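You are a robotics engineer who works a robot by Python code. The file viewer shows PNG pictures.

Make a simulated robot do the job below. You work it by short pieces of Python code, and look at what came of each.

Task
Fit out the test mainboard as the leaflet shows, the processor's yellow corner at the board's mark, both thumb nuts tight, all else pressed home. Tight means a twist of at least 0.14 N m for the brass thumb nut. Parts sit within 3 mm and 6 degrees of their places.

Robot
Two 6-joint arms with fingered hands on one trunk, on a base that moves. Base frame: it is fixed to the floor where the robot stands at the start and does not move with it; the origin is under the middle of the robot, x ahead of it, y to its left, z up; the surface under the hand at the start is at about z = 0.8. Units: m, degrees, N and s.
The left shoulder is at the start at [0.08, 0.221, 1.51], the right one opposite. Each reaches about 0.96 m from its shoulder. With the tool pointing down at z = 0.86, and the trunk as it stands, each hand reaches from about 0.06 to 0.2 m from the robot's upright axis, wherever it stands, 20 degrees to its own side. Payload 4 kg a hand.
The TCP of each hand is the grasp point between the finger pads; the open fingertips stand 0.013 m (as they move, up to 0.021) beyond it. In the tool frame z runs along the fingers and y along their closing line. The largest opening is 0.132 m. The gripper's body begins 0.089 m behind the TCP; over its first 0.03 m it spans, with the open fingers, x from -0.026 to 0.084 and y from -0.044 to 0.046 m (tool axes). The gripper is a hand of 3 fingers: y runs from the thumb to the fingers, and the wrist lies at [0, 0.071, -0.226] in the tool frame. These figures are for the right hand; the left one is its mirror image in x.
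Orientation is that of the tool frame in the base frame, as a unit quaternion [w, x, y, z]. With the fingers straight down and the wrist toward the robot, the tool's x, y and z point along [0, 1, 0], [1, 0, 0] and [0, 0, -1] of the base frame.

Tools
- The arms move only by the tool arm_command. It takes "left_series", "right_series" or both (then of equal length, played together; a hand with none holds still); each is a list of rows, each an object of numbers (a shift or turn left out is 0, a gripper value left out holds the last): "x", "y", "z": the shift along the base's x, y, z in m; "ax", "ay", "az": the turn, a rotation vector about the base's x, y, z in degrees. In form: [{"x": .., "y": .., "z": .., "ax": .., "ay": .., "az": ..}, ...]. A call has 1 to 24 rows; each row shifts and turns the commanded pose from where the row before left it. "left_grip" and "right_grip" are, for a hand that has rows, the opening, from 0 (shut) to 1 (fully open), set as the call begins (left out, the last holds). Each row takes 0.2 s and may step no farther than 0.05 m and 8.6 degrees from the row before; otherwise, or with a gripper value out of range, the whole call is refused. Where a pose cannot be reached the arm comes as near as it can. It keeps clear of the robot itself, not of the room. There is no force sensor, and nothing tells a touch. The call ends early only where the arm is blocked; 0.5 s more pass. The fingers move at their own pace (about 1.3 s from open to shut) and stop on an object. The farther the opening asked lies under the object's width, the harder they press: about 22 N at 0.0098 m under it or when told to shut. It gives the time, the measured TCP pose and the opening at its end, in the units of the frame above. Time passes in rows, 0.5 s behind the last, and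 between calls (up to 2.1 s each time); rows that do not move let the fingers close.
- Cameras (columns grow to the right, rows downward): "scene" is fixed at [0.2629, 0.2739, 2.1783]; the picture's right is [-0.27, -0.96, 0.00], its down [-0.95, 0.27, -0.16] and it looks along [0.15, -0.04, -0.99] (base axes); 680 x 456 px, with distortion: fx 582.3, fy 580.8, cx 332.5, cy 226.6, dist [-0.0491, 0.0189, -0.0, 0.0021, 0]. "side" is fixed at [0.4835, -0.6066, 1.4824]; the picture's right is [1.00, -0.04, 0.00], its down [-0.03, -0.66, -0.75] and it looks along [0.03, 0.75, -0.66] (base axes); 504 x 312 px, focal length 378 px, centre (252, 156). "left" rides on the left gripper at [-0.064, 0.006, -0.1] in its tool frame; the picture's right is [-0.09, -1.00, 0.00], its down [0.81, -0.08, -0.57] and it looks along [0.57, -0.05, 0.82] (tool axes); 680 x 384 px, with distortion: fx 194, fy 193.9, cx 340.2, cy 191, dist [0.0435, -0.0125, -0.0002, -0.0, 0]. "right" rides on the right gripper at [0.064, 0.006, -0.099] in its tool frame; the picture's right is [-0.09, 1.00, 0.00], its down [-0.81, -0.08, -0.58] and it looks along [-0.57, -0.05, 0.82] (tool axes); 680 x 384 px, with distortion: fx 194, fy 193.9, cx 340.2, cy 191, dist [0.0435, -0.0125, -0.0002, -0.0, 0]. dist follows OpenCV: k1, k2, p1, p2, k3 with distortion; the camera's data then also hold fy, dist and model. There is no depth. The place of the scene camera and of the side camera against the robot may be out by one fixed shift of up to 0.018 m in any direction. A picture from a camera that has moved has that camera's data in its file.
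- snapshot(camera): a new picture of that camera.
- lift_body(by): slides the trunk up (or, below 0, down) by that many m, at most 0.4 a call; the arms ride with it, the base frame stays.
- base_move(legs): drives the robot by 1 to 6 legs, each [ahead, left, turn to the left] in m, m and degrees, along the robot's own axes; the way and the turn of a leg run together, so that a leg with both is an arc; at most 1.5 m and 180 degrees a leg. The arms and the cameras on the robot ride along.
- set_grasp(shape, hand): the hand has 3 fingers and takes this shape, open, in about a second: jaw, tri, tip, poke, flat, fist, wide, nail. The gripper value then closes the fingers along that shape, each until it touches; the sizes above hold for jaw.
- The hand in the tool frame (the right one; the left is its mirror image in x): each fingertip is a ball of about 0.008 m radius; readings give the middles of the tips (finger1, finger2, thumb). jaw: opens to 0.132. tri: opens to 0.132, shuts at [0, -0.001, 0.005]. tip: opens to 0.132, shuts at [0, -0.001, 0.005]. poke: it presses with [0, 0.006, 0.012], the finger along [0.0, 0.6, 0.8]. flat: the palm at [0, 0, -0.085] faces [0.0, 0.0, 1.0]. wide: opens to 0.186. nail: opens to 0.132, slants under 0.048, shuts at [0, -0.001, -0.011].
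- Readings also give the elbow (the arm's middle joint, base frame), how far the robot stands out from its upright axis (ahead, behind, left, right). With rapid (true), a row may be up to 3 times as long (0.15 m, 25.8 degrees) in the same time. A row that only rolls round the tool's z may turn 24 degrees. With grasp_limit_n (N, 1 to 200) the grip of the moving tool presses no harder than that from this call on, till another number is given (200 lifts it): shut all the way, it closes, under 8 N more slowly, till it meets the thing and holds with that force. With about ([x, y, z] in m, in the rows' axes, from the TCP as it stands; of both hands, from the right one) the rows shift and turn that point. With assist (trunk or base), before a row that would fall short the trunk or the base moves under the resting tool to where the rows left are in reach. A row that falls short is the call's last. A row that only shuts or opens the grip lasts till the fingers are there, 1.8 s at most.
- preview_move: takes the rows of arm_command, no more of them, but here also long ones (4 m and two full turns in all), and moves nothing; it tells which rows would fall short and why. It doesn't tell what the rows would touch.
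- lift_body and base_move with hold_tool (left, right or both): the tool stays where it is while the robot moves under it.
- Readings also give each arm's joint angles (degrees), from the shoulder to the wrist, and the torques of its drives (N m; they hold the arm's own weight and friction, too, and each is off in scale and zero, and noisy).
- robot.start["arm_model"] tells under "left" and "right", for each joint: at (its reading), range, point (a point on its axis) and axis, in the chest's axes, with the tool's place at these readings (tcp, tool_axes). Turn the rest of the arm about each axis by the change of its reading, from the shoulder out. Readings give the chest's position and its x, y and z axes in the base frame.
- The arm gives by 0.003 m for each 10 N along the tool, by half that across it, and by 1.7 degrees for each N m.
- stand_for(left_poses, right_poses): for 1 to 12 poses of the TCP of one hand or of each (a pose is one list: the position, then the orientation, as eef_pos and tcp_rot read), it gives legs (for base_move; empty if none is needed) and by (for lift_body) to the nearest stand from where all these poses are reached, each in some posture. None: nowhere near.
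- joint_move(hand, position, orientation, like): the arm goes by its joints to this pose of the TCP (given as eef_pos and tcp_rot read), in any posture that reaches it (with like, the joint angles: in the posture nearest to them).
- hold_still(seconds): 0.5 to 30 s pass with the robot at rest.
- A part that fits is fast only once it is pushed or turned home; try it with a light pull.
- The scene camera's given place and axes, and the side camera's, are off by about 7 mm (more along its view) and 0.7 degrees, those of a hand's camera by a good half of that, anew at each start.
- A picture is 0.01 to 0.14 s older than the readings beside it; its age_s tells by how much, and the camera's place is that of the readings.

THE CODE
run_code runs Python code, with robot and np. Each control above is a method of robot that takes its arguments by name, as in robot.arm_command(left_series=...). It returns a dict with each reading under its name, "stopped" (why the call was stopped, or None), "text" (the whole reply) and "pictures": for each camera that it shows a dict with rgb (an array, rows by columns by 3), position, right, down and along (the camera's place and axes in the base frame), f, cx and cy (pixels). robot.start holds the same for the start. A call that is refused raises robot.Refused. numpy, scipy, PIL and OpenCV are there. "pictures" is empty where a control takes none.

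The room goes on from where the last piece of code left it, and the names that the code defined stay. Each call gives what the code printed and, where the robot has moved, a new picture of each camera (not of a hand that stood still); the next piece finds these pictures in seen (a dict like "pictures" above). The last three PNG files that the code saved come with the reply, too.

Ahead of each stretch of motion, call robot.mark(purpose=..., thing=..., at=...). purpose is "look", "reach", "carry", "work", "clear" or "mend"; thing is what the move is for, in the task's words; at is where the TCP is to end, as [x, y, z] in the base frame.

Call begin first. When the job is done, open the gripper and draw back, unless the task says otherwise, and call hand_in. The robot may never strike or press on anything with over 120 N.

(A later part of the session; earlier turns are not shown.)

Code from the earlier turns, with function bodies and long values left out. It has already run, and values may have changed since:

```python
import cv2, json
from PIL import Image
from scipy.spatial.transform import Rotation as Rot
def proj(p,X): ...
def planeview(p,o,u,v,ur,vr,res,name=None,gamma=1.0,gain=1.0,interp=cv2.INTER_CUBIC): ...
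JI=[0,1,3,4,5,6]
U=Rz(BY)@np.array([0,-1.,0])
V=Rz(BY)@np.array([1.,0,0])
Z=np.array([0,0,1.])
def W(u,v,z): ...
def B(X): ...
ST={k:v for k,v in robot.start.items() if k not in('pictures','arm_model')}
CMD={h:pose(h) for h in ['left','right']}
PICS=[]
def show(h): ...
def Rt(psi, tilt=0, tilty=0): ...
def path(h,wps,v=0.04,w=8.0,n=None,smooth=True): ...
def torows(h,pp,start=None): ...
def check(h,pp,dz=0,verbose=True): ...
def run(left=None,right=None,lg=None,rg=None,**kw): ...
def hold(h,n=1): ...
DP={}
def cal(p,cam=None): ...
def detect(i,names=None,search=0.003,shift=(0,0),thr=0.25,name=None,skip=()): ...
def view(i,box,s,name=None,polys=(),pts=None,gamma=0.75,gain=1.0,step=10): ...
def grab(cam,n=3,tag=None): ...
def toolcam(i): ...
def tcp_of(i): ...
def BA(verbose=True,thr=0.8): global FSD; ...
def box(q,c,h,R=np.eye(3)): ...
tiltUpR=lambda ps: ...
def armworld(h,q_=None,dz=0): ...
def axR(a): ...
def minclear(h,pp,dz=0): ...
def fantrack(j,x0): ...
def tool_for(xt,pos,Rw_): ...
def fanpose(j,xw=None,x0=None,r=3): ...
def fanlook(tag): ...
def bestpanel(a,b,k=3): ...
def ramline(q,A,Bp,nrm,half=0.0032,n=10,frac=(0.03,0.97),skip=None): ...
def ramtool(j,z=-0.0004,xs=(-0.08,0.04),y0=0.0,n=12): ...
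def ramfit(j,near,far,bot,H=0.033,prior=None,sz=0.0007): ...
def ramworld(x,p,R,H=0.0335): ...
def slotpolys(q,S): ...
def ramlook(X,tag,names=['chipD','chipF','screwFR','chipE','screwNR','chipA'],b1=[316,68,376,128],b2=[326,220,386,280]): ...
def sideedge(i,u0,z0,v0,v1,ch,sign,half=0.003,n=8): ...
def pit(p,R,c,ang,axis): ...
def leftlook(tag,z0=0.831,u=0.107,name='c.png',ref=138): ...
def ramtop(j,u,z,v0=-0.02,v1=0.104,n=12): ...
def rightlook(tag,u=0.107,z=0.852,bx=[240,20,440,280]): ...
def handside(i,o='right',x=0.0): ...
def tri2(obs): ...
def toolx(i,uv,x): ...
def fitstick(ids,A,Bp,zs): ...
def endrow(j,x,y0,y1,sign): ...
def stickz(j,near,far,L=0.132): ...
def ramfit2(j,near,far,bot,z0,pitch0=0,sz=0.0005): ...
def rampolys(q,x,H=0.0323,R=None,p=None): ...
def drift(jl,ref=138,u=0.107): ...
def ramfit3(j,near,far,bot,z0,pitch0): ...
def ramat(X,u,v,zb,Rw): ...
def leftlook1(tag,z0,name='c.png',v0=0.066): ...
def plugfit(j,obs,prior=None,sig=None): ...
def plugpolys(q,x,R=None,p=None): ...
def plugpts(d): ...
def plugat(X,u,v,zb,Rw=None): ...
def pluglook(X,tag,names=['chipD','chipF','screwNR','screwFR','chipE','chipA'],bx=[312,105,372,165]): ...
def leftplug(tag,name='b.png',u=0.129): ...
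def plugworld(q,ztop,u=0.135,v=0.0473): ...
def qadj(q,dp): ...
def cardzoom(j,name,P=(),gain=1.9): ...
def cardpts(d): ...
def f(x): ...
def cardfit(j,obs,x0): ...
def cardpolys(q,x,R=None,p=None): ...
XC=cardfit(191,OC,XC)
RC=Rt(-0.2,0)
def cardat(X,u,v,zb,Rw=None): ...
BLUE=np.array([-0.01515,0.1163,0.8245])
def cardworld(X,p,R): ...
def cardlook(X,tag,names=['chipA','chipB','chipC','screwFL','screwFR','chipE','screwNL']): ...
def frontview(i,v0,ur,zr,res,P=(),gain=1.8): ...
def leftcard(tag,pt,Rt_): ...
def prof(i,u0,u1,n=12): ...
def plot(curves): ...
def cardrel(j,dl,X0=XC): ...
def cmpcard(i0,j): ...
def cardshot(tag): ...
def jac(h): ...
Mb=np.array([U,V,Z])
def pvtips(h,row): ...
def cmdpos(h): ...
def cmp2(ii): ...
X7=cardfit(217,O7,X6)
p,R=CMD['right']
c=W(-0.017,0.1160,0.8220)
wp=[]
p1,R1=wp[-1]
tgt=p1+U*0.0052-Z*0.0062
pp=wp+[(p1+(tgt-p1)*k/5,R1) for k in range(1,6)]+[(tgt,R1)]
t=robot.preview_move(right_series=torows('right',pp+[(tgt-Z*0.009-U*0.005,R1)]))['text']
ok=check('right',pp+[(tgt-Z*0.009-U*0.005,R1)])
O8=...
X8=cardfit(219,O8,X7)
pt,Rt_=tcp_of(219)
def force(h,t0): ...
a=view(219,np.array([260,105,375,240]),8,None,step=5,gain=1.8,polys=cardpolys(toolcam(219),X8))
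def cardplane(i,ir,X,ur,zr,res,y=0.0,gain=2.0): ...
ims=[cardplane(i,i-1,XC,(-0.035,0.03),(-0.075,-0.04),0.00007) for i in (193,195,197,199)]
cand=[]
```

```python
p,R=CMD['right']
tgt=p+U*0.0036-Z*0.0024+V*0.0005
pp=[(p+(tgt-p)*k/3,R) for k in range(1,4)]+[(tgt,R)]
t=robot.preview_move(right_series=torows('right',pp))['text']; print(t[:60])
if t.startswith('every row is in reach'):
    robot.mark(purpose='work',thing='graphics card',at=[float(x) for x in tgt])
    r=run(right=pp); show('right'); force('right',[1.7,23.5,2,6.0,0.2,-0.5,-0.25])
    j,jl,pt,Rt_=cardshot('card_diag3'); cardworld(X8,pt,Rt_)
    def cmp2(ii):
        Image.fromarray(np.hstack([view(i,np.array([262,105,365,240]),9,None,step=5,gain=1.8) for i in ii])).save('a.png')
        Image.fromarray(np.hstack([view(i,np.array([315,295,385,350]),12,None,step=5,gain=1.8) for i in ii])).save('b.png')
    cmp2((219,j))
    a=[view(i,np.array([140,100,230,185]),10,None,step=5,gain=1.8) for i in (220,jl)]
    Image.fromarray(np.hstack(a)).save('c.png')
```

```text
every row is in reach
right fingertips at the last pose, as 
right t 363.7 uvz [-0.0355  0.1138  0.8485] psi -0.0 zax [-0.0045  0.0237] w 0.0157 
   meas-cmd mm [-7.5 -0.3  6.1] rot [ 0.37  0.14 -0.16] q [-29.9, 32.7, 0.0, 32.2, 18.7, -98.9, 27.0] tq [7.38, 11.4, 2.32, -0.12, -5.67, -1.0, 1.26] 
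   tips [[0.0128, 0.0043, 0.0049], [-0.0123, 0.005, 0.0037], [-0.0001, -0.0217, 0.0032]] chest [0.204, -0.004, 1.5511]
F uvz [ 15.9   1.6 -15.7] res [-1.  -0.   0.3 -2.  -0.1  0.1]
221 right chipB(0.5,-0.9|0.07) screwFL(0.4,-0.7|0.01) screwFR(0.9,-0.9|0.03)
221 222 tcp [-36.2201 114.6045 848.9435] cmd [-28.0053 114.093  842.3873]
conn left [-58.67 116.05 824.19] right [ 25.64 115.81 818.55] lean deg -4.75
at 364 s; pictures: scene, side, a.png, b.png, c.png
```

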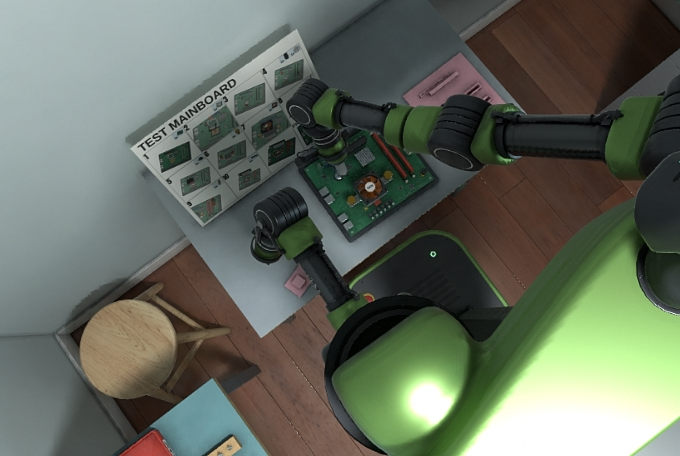

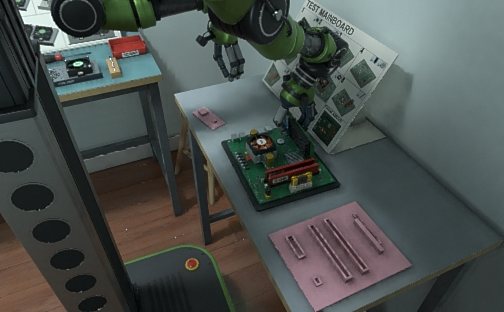

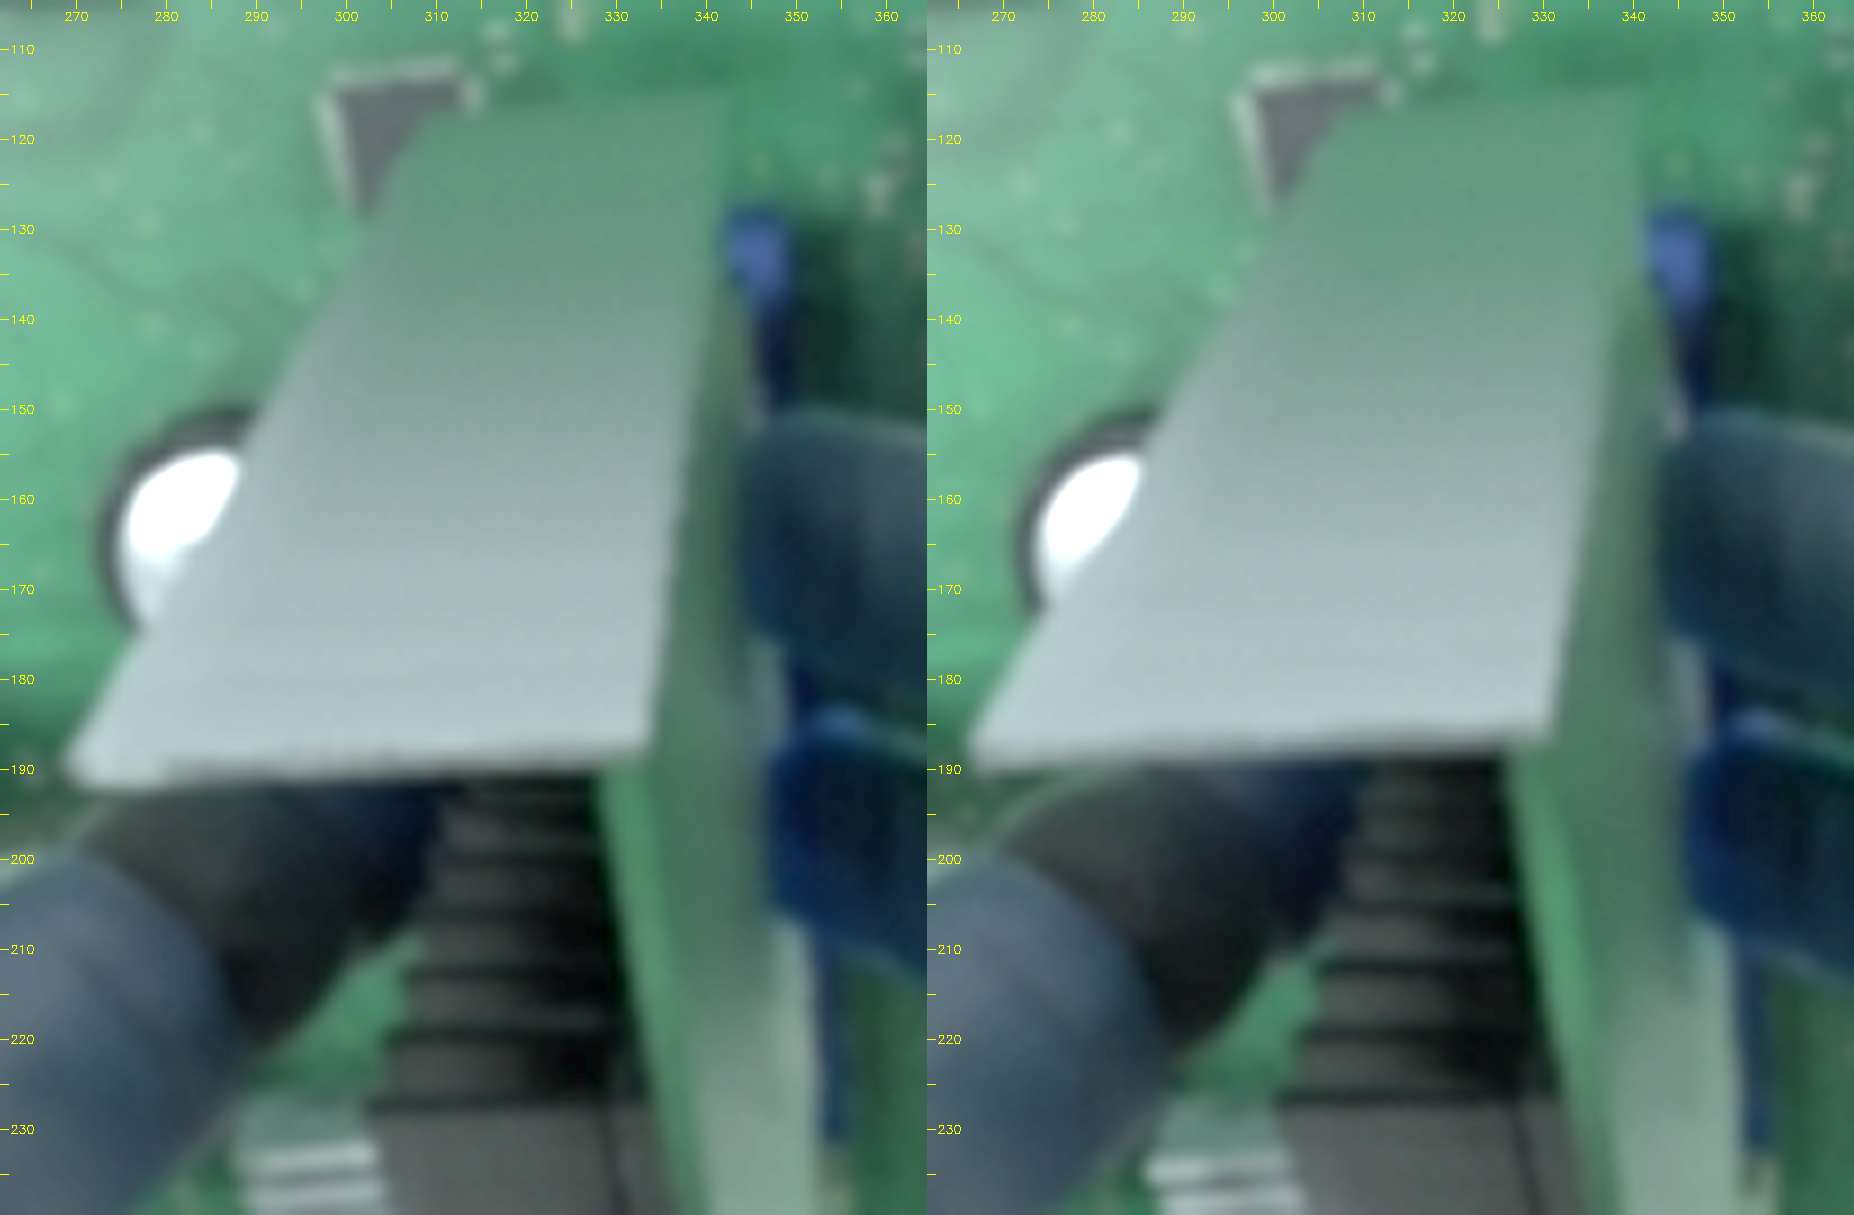

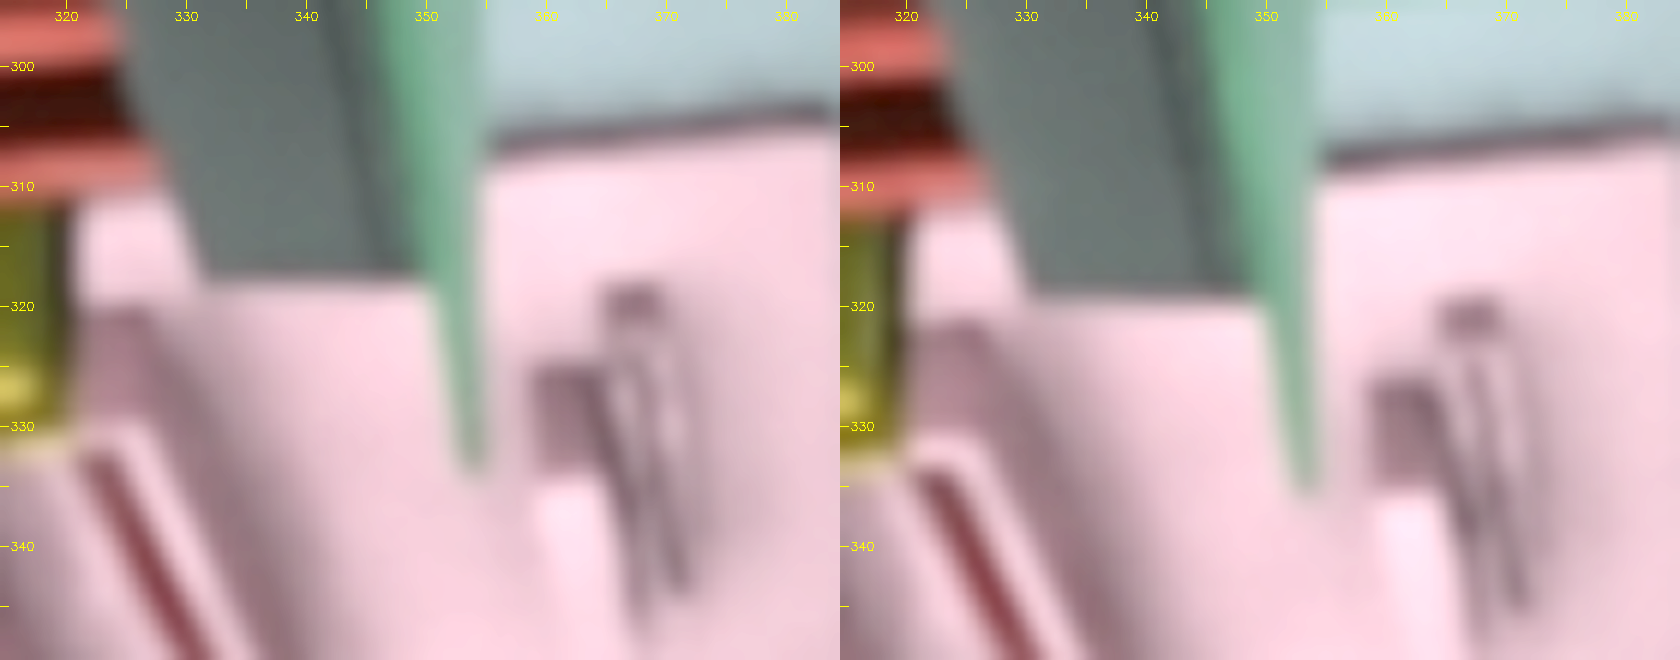

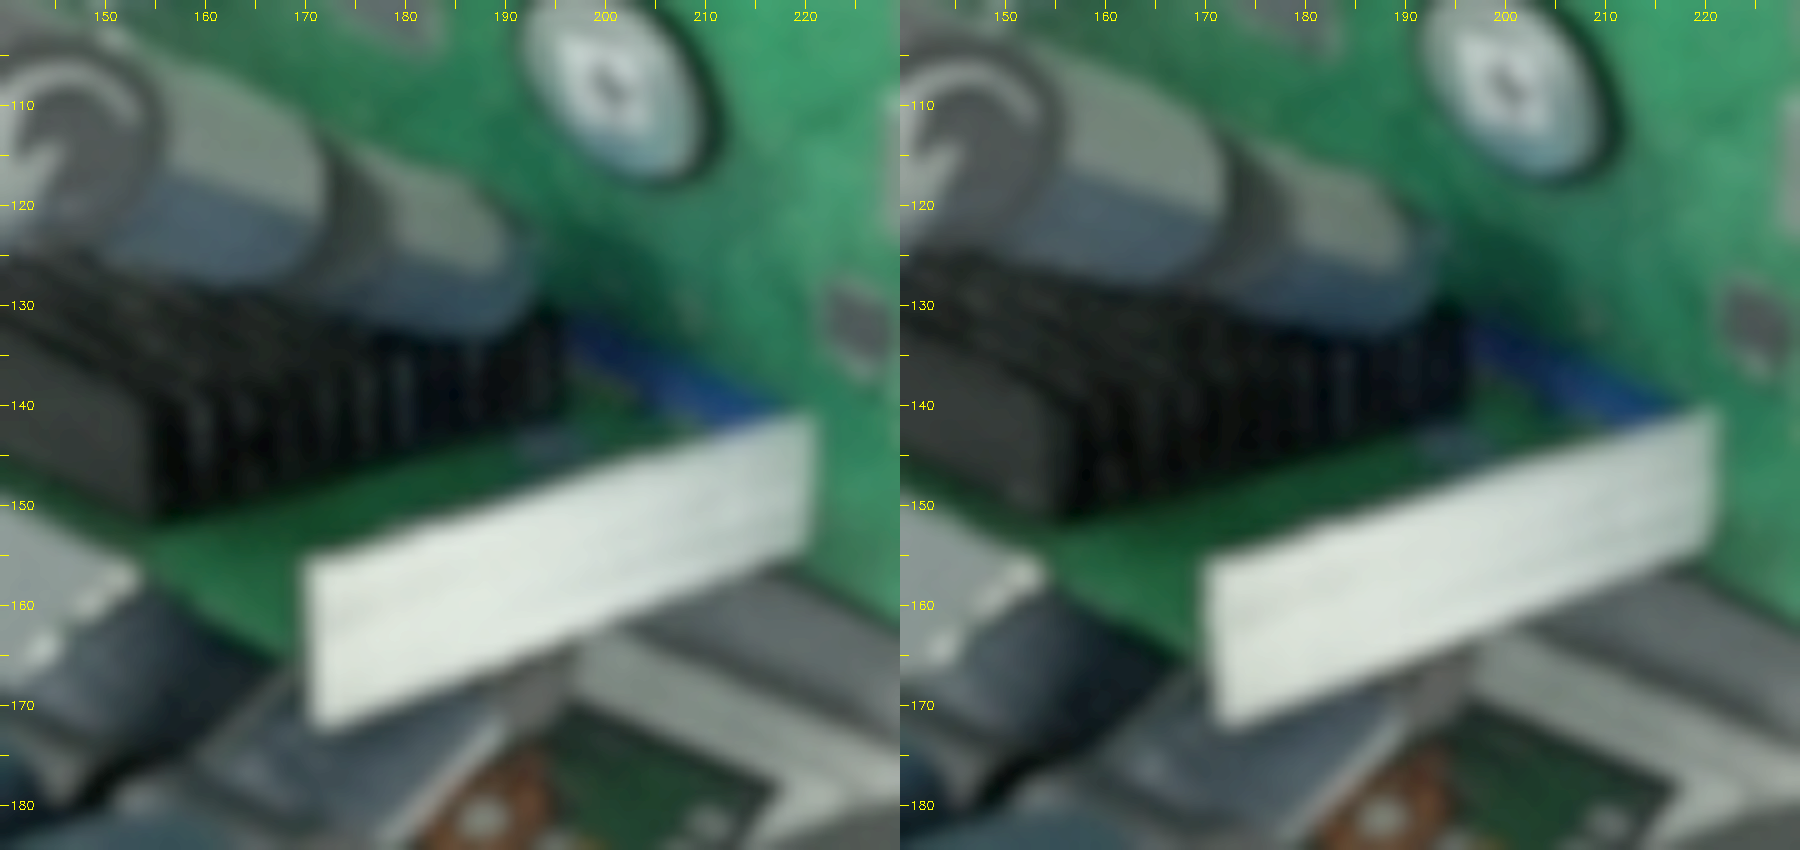

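```python
p,R=CMD['right']
tgt=W(-0.0366,0.1143,0.8398)
pp=[(p+(tgt-p)*k/5,R) for k in range(1,6)]+[(tgt,R)]
t=robot.preview_move(right_series=torows('right',pp))['text']; print(t[:60])
if t.startswith('every row is in reach'):
    robot.mark(purpose='work',thing='graphics card',at=[float(x) for x in tgt])
    r=run(right=pp); show('right'); force('right',[1.7,23.5,2,6.0,0.2,-0.5,-0.25])
    j,jl,pt,Rt_=cardshot('card_down'); cardworld(X8,pt,Rt_)
    cmp2((221,j))
    a=[view(i,np.array([140,100,230,185]),10,None,step=5,gain=1.8) for i in (222,jl)]
    Image.fromarray(np.hstack(a)).save('c.png')
```

```text
every row is in reach
right fingertips at the last pose, as 
right t 365.0 uvz [-0.0372  0.1143  0.8463] psi -0.1 zax [0.0039 0.0223] w 0.017 
   meas-cmd mm [-0.6 -0.   6.5] rot [-0.1   0.06 -0.26] q [-30.4, 34.8, 0.0, 28.1, 18.6, -97.2, 27.1] tq [3.21, 16.25, 2.1, 2.56, -1.84, 1.08, 0.08] 
   tips [[0.0128, 0.0043, 0.0049], [-0.0124, 0.0056, 0.0027], [-0.0004, -0.0226, 0.003]] chest [0.2048, -0.0065, 1.55]
F uvz [  2.3   3.7 -18.3] res [-0.3  0.1 -0.  -0.7  0.   0.1]
223 right chipB(-0.2,-0.5|0.10) screwFL(-0.2,0.0|0.03) screwFR(1.2,0.2|0.07)
223 224 tcp [-37.5623 114.6706 846.0022] cmd [-36.6 114.3 839.8]
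conn left [-59.8  116.09 821.05] right [ 24.56 115.64 816.13] lean deg -4.58
at 365 s; pictures: scene, side, a.png, b.png, c.png
```

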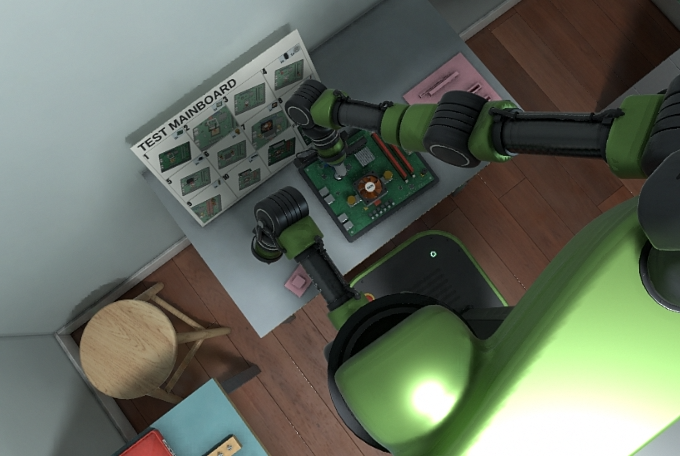

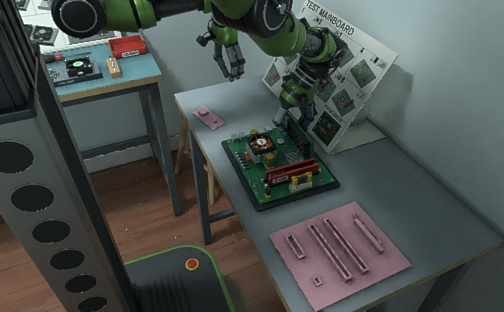

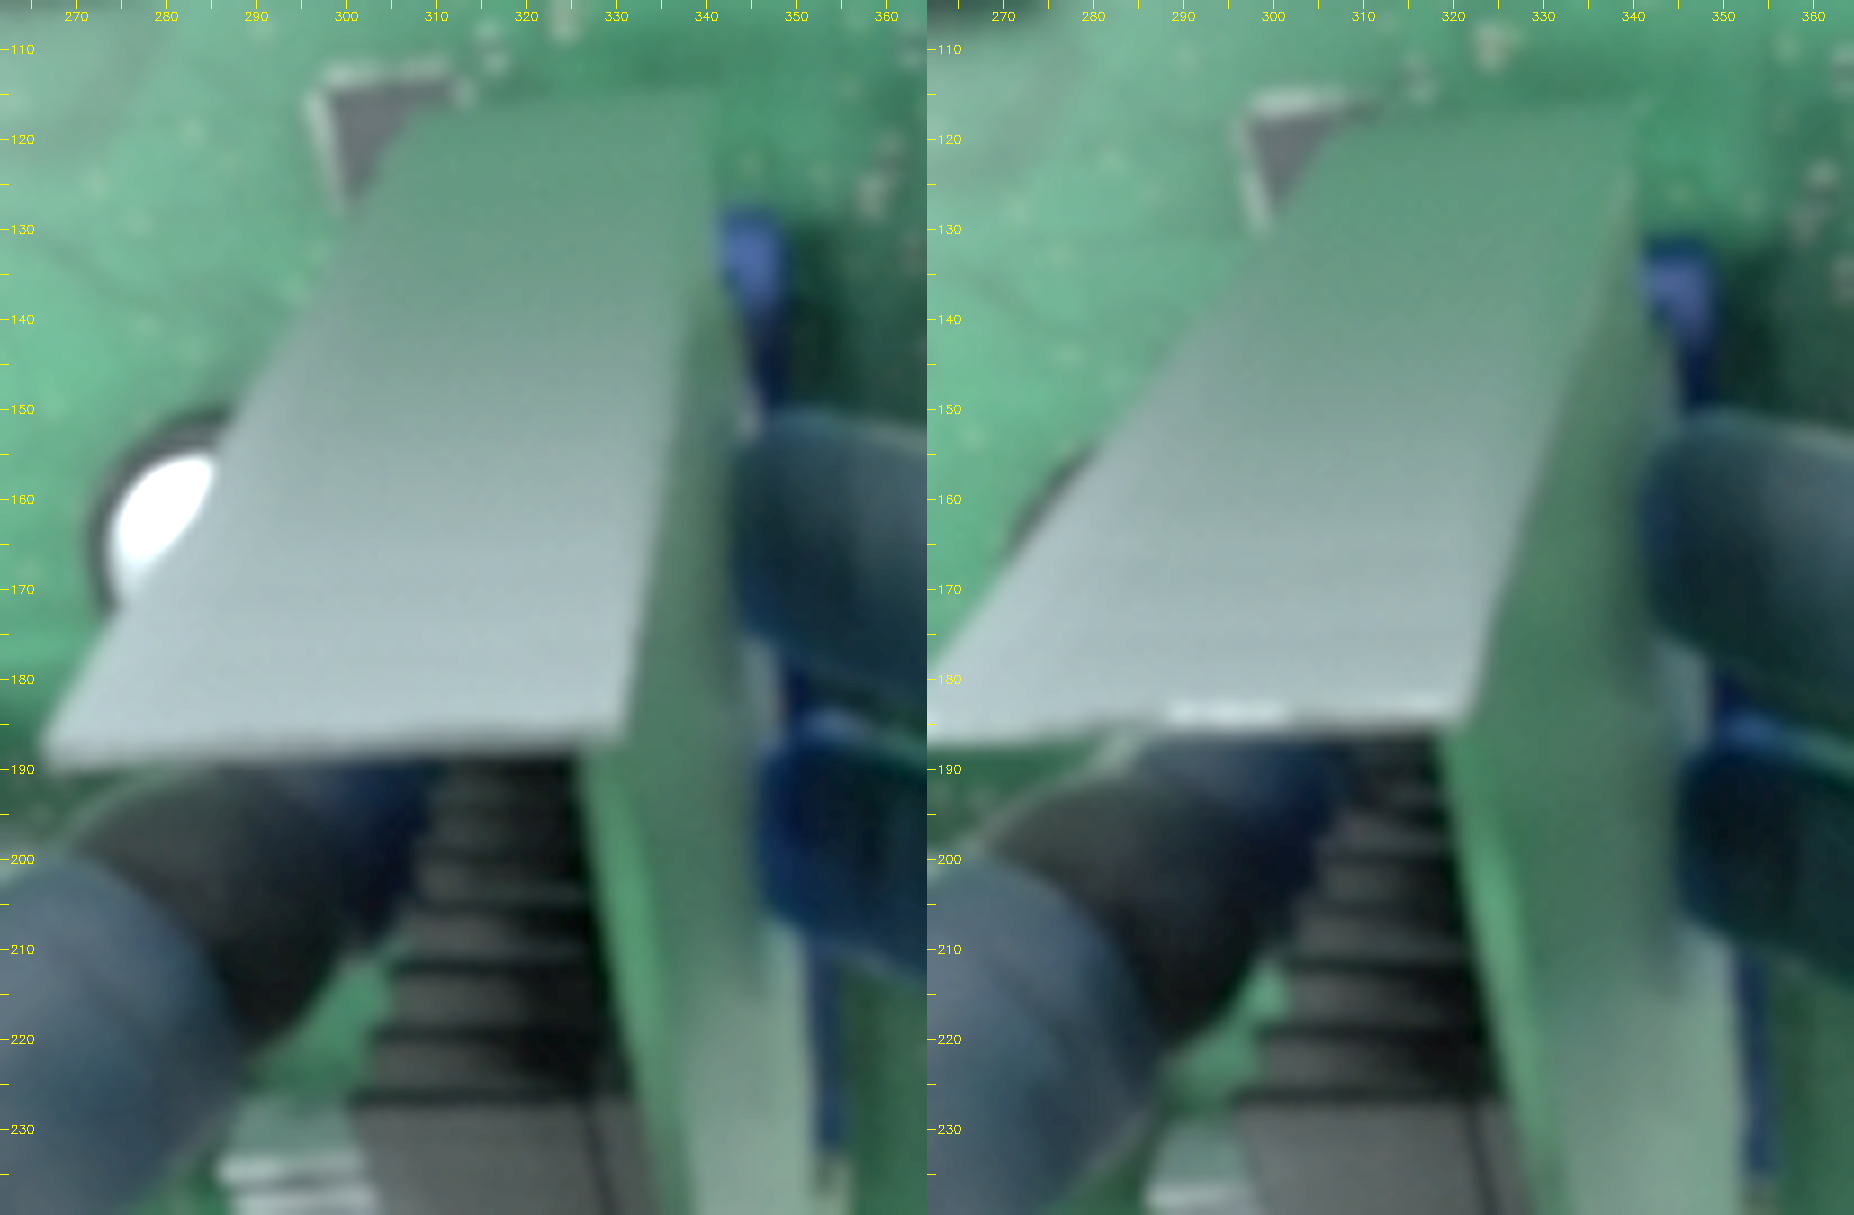

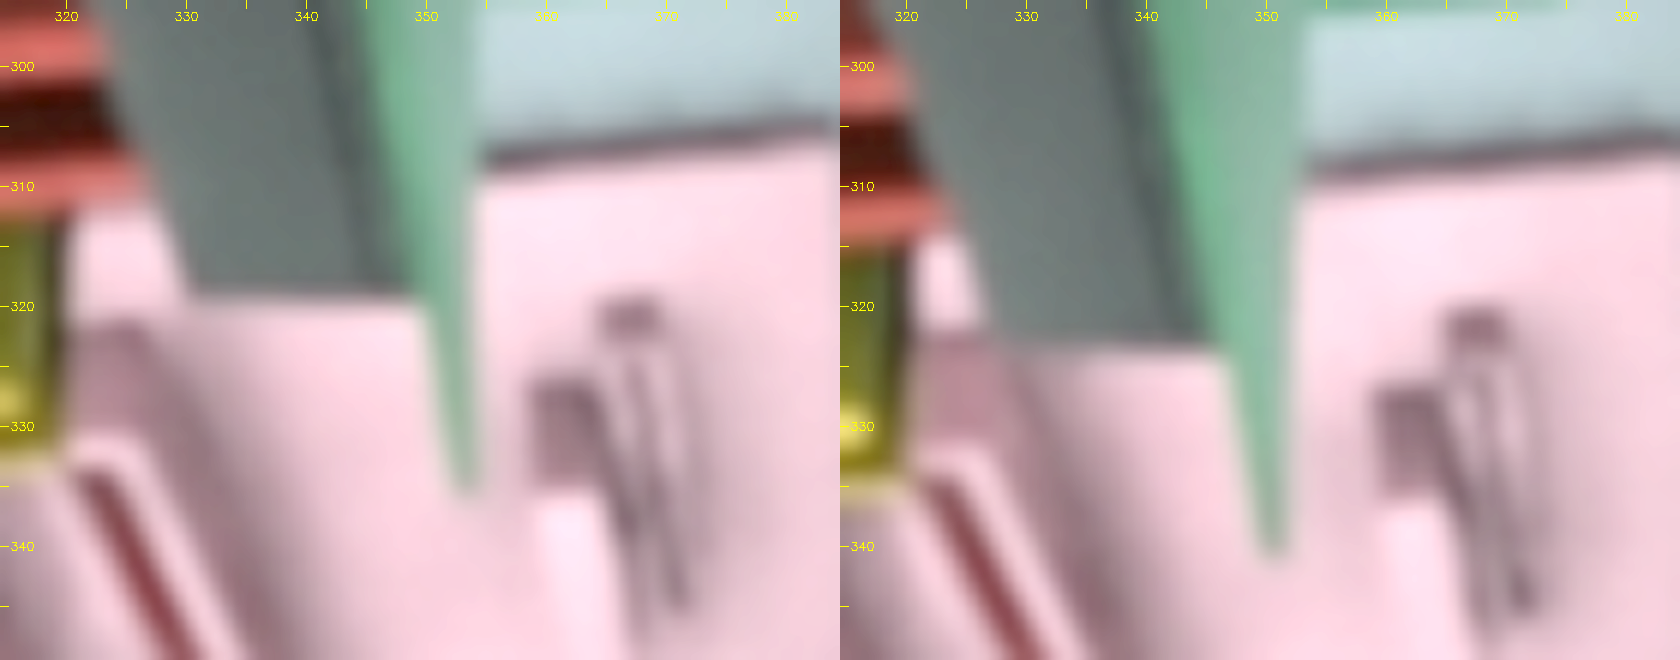

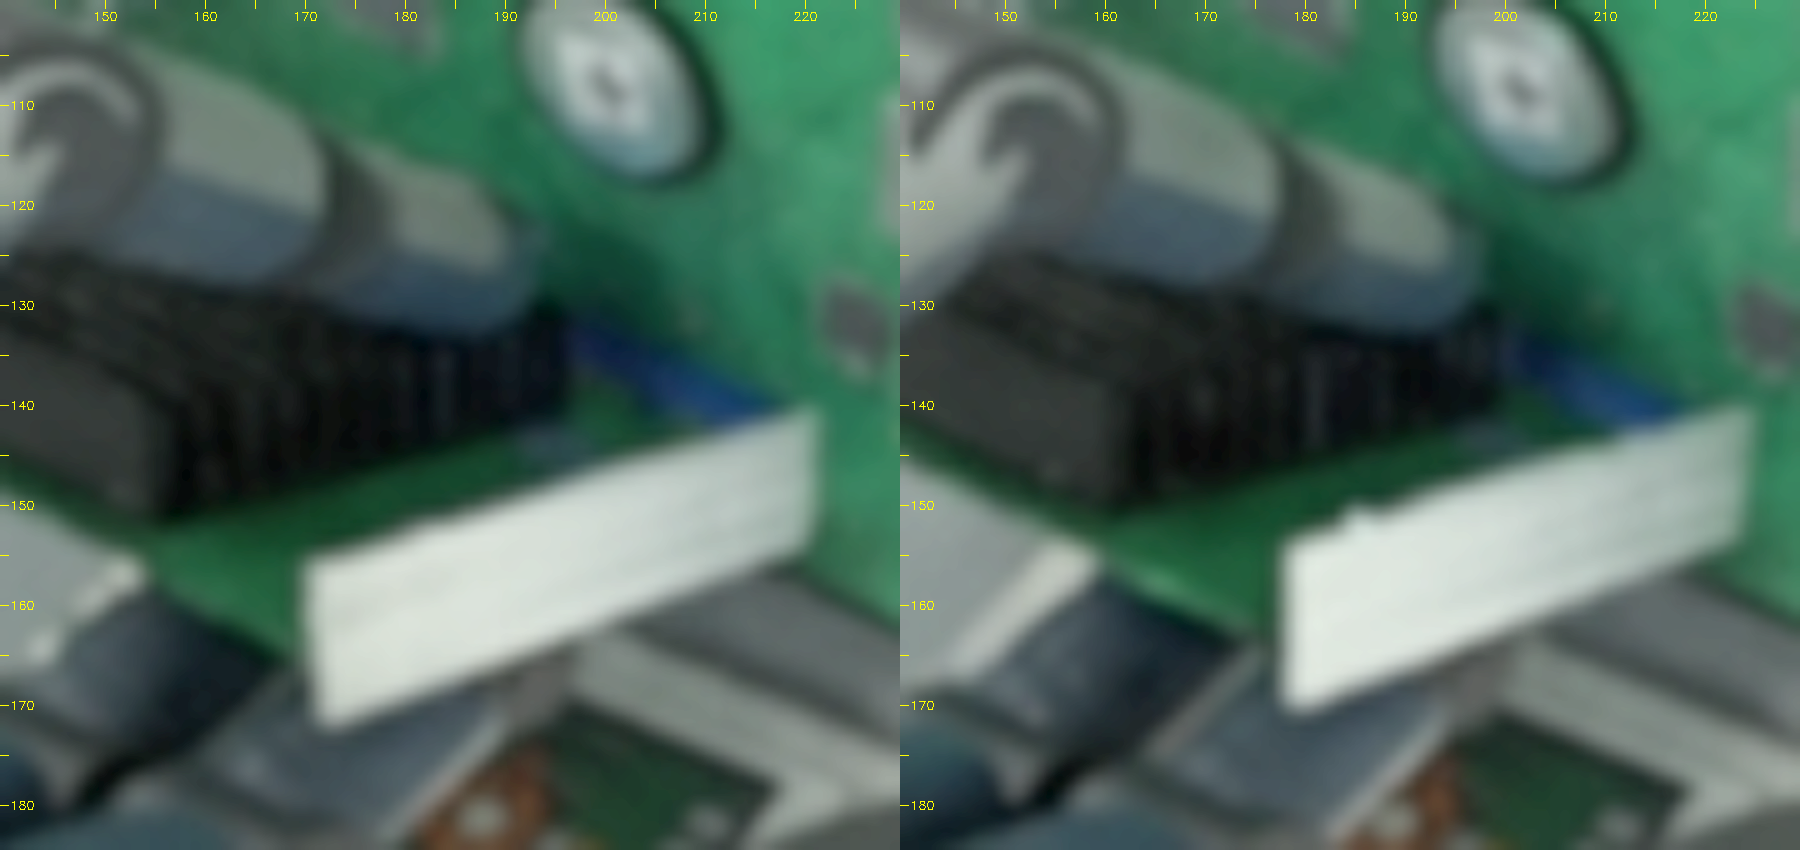

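```python
O9={'btf':(321.3,184.3),'bbn':(307.3,118.3),'bbf':(341,115.5),'ftnl':(295.5,227.3),'ftbl':(329,227),'ftnr':(326.8,323),'ftbr':(346.8,324),'ptr':(350.3,340.7)}
X9=cardfit(223,O9,X8); pt,Rt_=tcp_of(223); cardworld(X9,pt,Rt_)
O8b={'btf':(330.7,186),'bbn':(307.8,117.5),'bbf':(341,114.8),'ftnl':(300.7,227.8),'ftbl':(333.2,227),'ftnr':(330.2,319.3),'ftbr':(349.8,320),'ptr':(353.2,335.6)}
X8b=cardfit(221,O8b,X8); p_,R_=tcp_of(221); cardworld(X8b,p_,R_)
a=view(223,np.array([250,105,375,240]),8,None,step=5,gain=1.8,polys=cardpolys(toolcam(223),X9))
Image.fromarray(a).save('a.png')
q=cal(224)
P=cardpolys(q,X9,Rt_,pt)+[(box(q,W(*BLUE),[0.04285,0.001,0],RC),(0,255,0)),(box(q,W(*BLUE),[0.0455,0.0037,0],RC),(0,255,0))]
view(224,np.array([110,90,240,190]),11,'b.png',step=5,gain=1.8,polys=P);
```

```text
card in tool mm [  6.82  -6.41 -39.32] deg [-5.39  1.74  0.3 ] res [ 0.   0.2 -0.2 -0.1 -0.   0.2 -0.5 -0.3  0.5 -0.1  0.1 -0.5  0.6 -0.1 -0.5  0.6]
conn left [-59.2  115.75 821.76] right [ 25.27 115.22 819.43] lean deg -6.64
card in tool mm [  6.05  -4.38 -38.57] deg [-3.44  2.96  0.28] res [-0.4  0.4 -0.6  0.2  0.3  0.  -0.5 -0.3  1.5 -0.4 -0.2 -0.2  0.4 -0.4 -0.5  0.7]
conn left [-58.67 115.56 824.29] right [ 25.69 115.34 819.46] lean deg -4.88
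at 365 s; pictures: a.png, b.png
```

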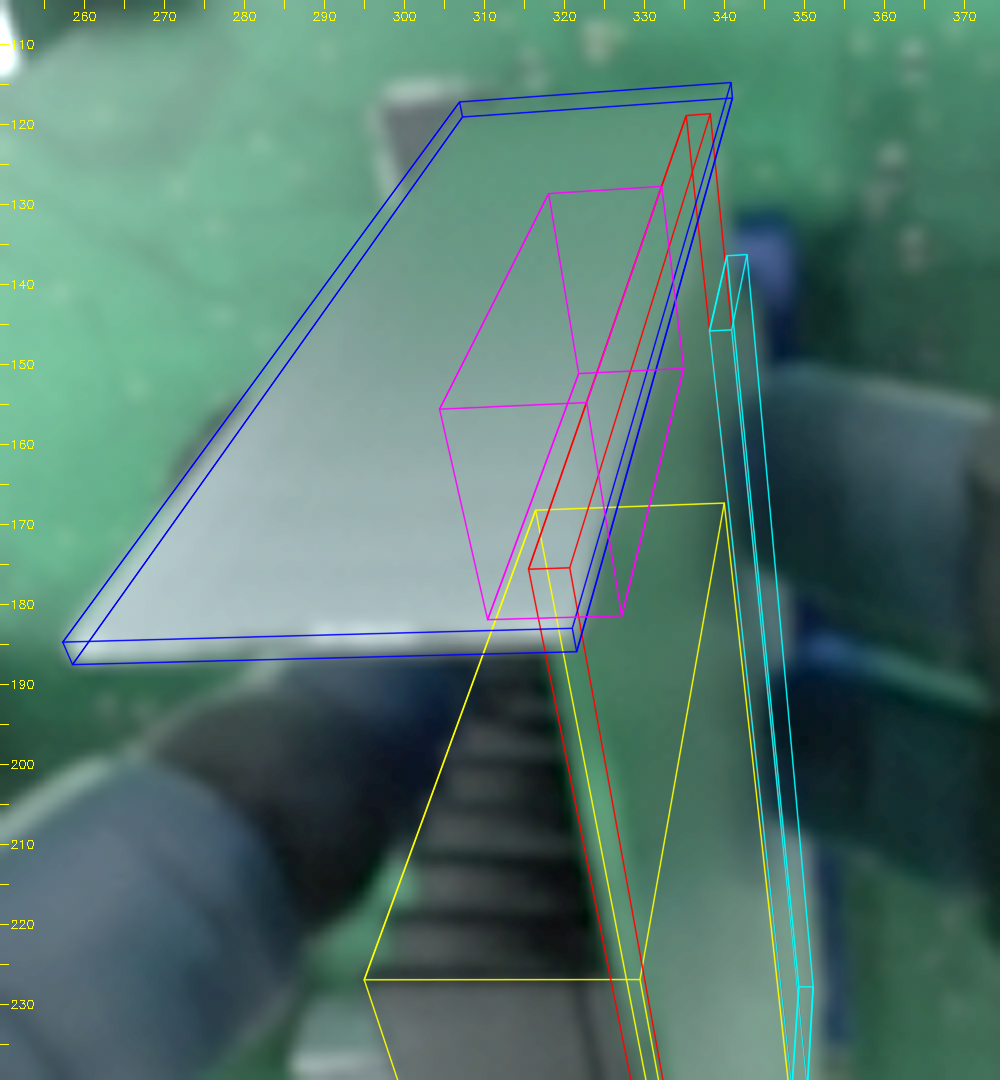

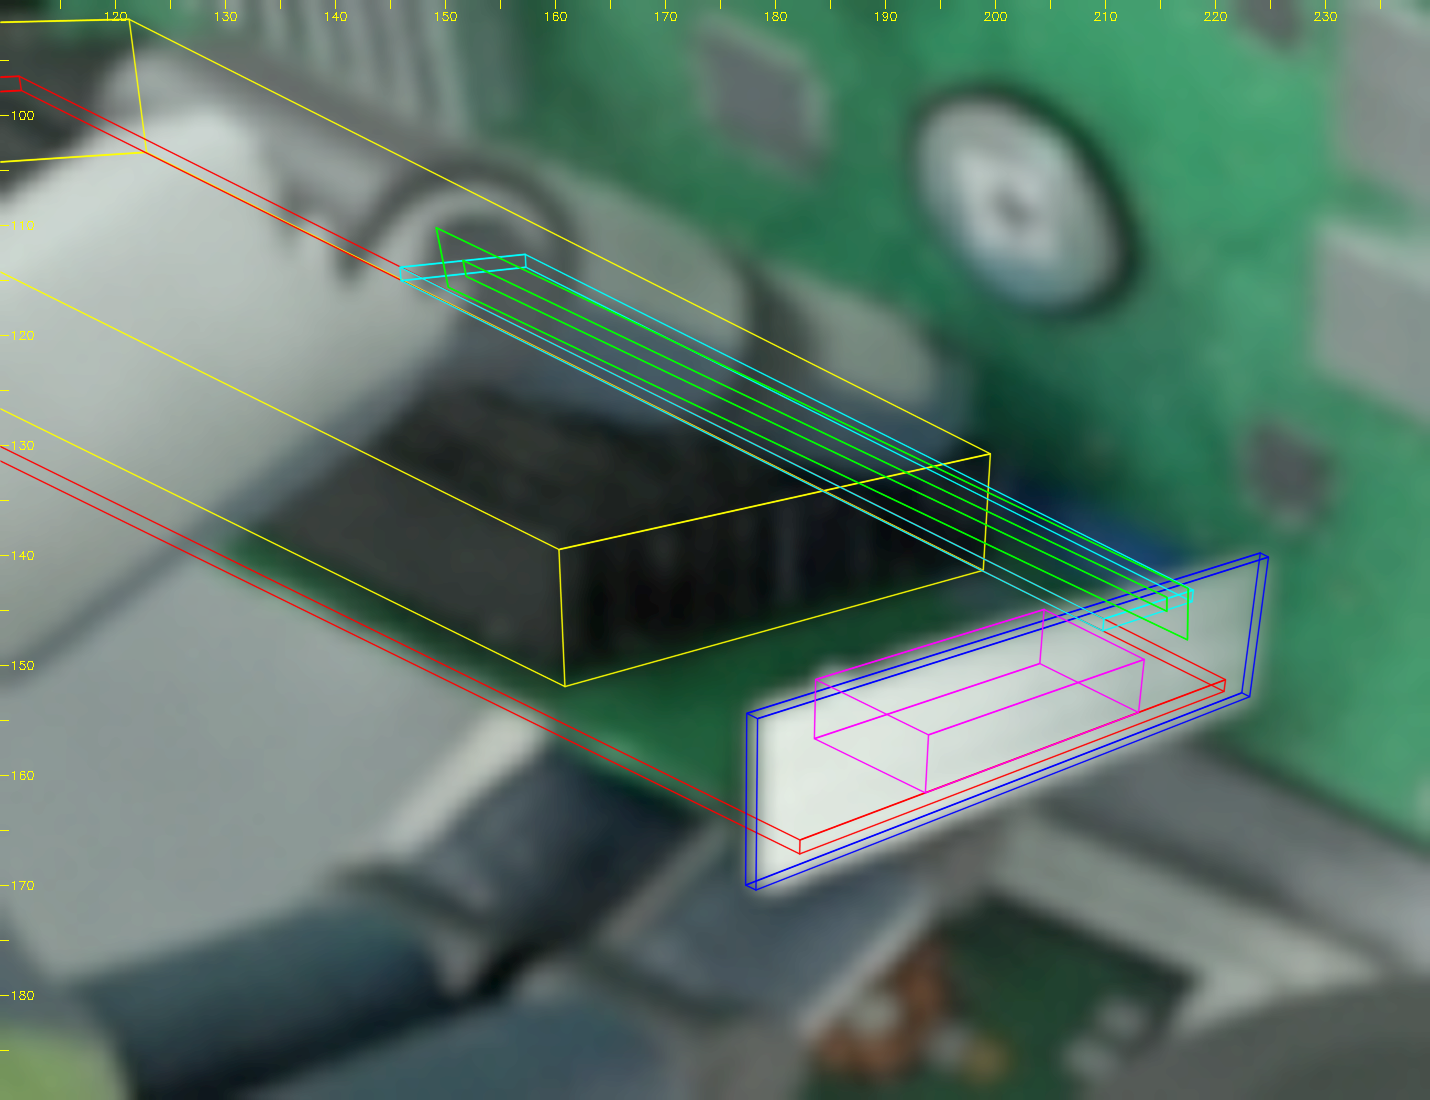

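```python
for tilt in (4,6,8,10):
    for z in (0.885,0.90,0.91):
        print(tilt,z,end=' '); check('right',[(W(-0.02,0.105,z),Rt(0,tilt))]*3)
Rm=Rt_@Rot.from_rotvec(X9[3:]).as_matrix(); c=pt+Rt_@X9[:3]
for x in (0.0,-0.025,-0.05): print('pcb top',B(c+Rm@np.array([x,0.0008,-0.0048]))*1e3,'fins front top',B(c+Rm@np.array([x,-0.0147,0]))*1e3)
```

```text
4 0.885 right n 3 ok min [ -30.   22.   57.   18. -110.   31.] max [ -30.   22.   57.   18. -110.   31.] end [ -30.   22.   57.   18. -110.   31.] e 0.0000
4 0.9 right n 3 ok min [ -30.   22.   60.   19. -113.   32.] max [ -30.   22.   60.   19. -113.   32.] end [ -30.   22.   60.   19. -113.   32.] e 0.0000
4 0.91 right n 3 ok min [ -30.   21.   63.   19. -115.   33.] max [ -30.   21.   63.   19. -115.   33.] end [ -30.   21.   63.   19. -115.   33.] e 0.0000
6 0.885 right n 3 ok min [ -30.   21.   59.   17. -110.   32.] max [ -30.   21.   59.   17. -110.   32.] end [ -30.   21.   59.   17. -110.   32.] e 0.0000
6 0.9 right n 3 ok min [ -30.   20.   63.   18. -113.   33.] max [ -30.   20.   63.   18. -113.   33.] end [ -30.   20.   63.   18. -113.   33.] e 0.0000
6 0.91 right n 3 ok min [ -30.   20.   65.   18. -114.   33.] max [ -30.   20.   65.   18. -114.   33.] end [ -30.   20.   65.   18. -114.   33.] e 0.0000
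8 0.885 right n 3 ok min [ -31.   19.   62.   17. -109.   32.] max [ -31.   19.   62.   17. -109.   32.] end [ -31.   19.   62.   17. -109.   32.] e 0.0000
8 0.9 right n 3 ok min [ -31.   19.   65.   17. -112.   33.] max [ -31.   19.   65.   17. -112.   33.] end [ -31.   19.   65.   17. -112.   33.] e 0.0000
8 0.91 right n 3 ok min [ -31.   18.   67.   17. -113.   34.] max [ -31.   18.   67.   17. -113.   34.] end [ -31.   18.   67.   17. -113.   34.] e 0.0000
10 0.885 right n 3 ok min [ -31.   18.   64.   16. -108.   33.] max [ -31.   18.   64.   16. -108.   33.] end [ -31.   18.   64.   16. -108.   33.] e 0.0000
10 0.9 right n 3 ok min [ -31.   17.   67.   16. -111.   33.] max [ -31.   17.   67.   16. -111.   33.] end [ -31.   17.   67.   16. -111.   33.] e 0.0000
10 0.91 right n 3 ok min [ -31.   17.   70.   16. -112.   34.] max [ -31.   17.   70.   16. -112.   34.] end [ -31.   17.   70.   16. -112.   34.] e 0.0000
pcb top [-44.387  107.654  890.0131] fins front top [-44.6597  92.8155 883.4531]
pcb top [-19.397  107.4995 889.3238] fins front top [-19.6697  92.6609 882.7638]
pcb top [  5.5931 107.3449 888.6346] fins front top [  5.3203  92.5063 882.0746]
at 365 s; pictures: none, as the robot has not moved
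```

```python
p,R=CMD['right']
p1=W(-0.0372,0.1146,0.8462)
pp1=[((p+p1)/2,R),(p1,R)]
Rp_=Rot.from_rotvec(np.radians(3.2)*U).as_matrix()@R
p2=W(-0.022,0.1045,0.892); p3=W(-0.020,0.1015,0.9055)
old=CMD['right']; CMD['right']=(p1,R)
pp2=[(p1,R)]+path('right',[(p2,Rp_),(p3,Rp_)],v=0.014)
CMD['right']=old
t=robot.preview_move(right_series=torows('right',pp1+pp2))['text']; print(t[:60]); ok=check('right',pp2)
if t.startswith('every row is in reach'):
    robot.mark(purpose='reach',thing='graphics card',at=[float(x) for x in p3])
    r=run(right=pp1)
    r=run(right=pp2,rg=0.26); show('right')
    j=grab('right',n=6,tag='card_above'); jl=grab('left',n=8,tag='card_above_l'); DP[jl]=DP[193].copy()
    for k in ['position','right','down','along']: PICS[jl][k]=np.array(PICS[193][k]).copy()
    T=detect(j,['chipA','chipB','chipC','screwFL','screwFR'],search=0.002,thr=0.3); BA(False)
    pt2,Rt2=tcp_of(j); print(j,B(pt2)*1e3)
    def xfer(X,p0,R0,p1,R1):
        Rm=R0@Rot.from_rotvec(X[3:]).as_matrix(); c=p0+R0@X[:3]
        return np.r_[R1.T@(c-p1),Rot.from_matrix(R1.T@Rm).as_rotvec()]
    X10=xfer(X9,pt,Rt_,pt2,Rt2); P=cardpolys(toolcam(j),X10)
    view(j,np.array([290,50,380,150]),10,'a.png',step=5,gain=1.8,polys=P)
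    view(j,np.array([310,200,380,280]),12,'b.png',step=5,gain=1.8,polys=P)
    a=[view(i,np.array([140,100,230,185]),10,None,step=5,gain=1.8) for i in (224,jl)]
    Image.fromarray(np.hstack(a)).save('c.png')
```

```text
every row is in reach
right fingertips at the last pose, as 
right n 7 ok min [ -30.   20.   27.   18. -114.   27.] max [-30.  35.  63.  19. -97.  33.] end [ -30.   20.   63.   19. -114.   33.] e 0.0000
right t 369.0 uvz [-0.0191  0.1015  0.9059] psi -0.0 zax [0.0041 0.0739] w 0.0347 
   meas-cmd mm [0.9 0.  0.4] rot [-0.19  0.28 -0.16] q [-30.2, 20.1, 0.0, 64.0, 18.7, -114.8, 33.4] tq [1.63, 19.64, 1.81, 7.15, 0.35, -0.89, -0.14] 
   tips [[0.0117, 0.025, 0.0049], [-0.0125, 0.0254, 0.0048], [0.0008, -0.0271, 0.004]] chest [0.2068, -0.0068, 1.5501]
225 right chipA!(-0.5,-1.5|0.63) chipB(0.4,0.3|0.09) chipC(0.0,-0.0|0.13) screwFL(0.4,-0.1|0.01) screwFR(-0.0,-0.2|0.01)
225 [-20.1224 101.9218 906.1017]
at 369 s; pictures: scene, right, side, a.png, b.png, c.png
```

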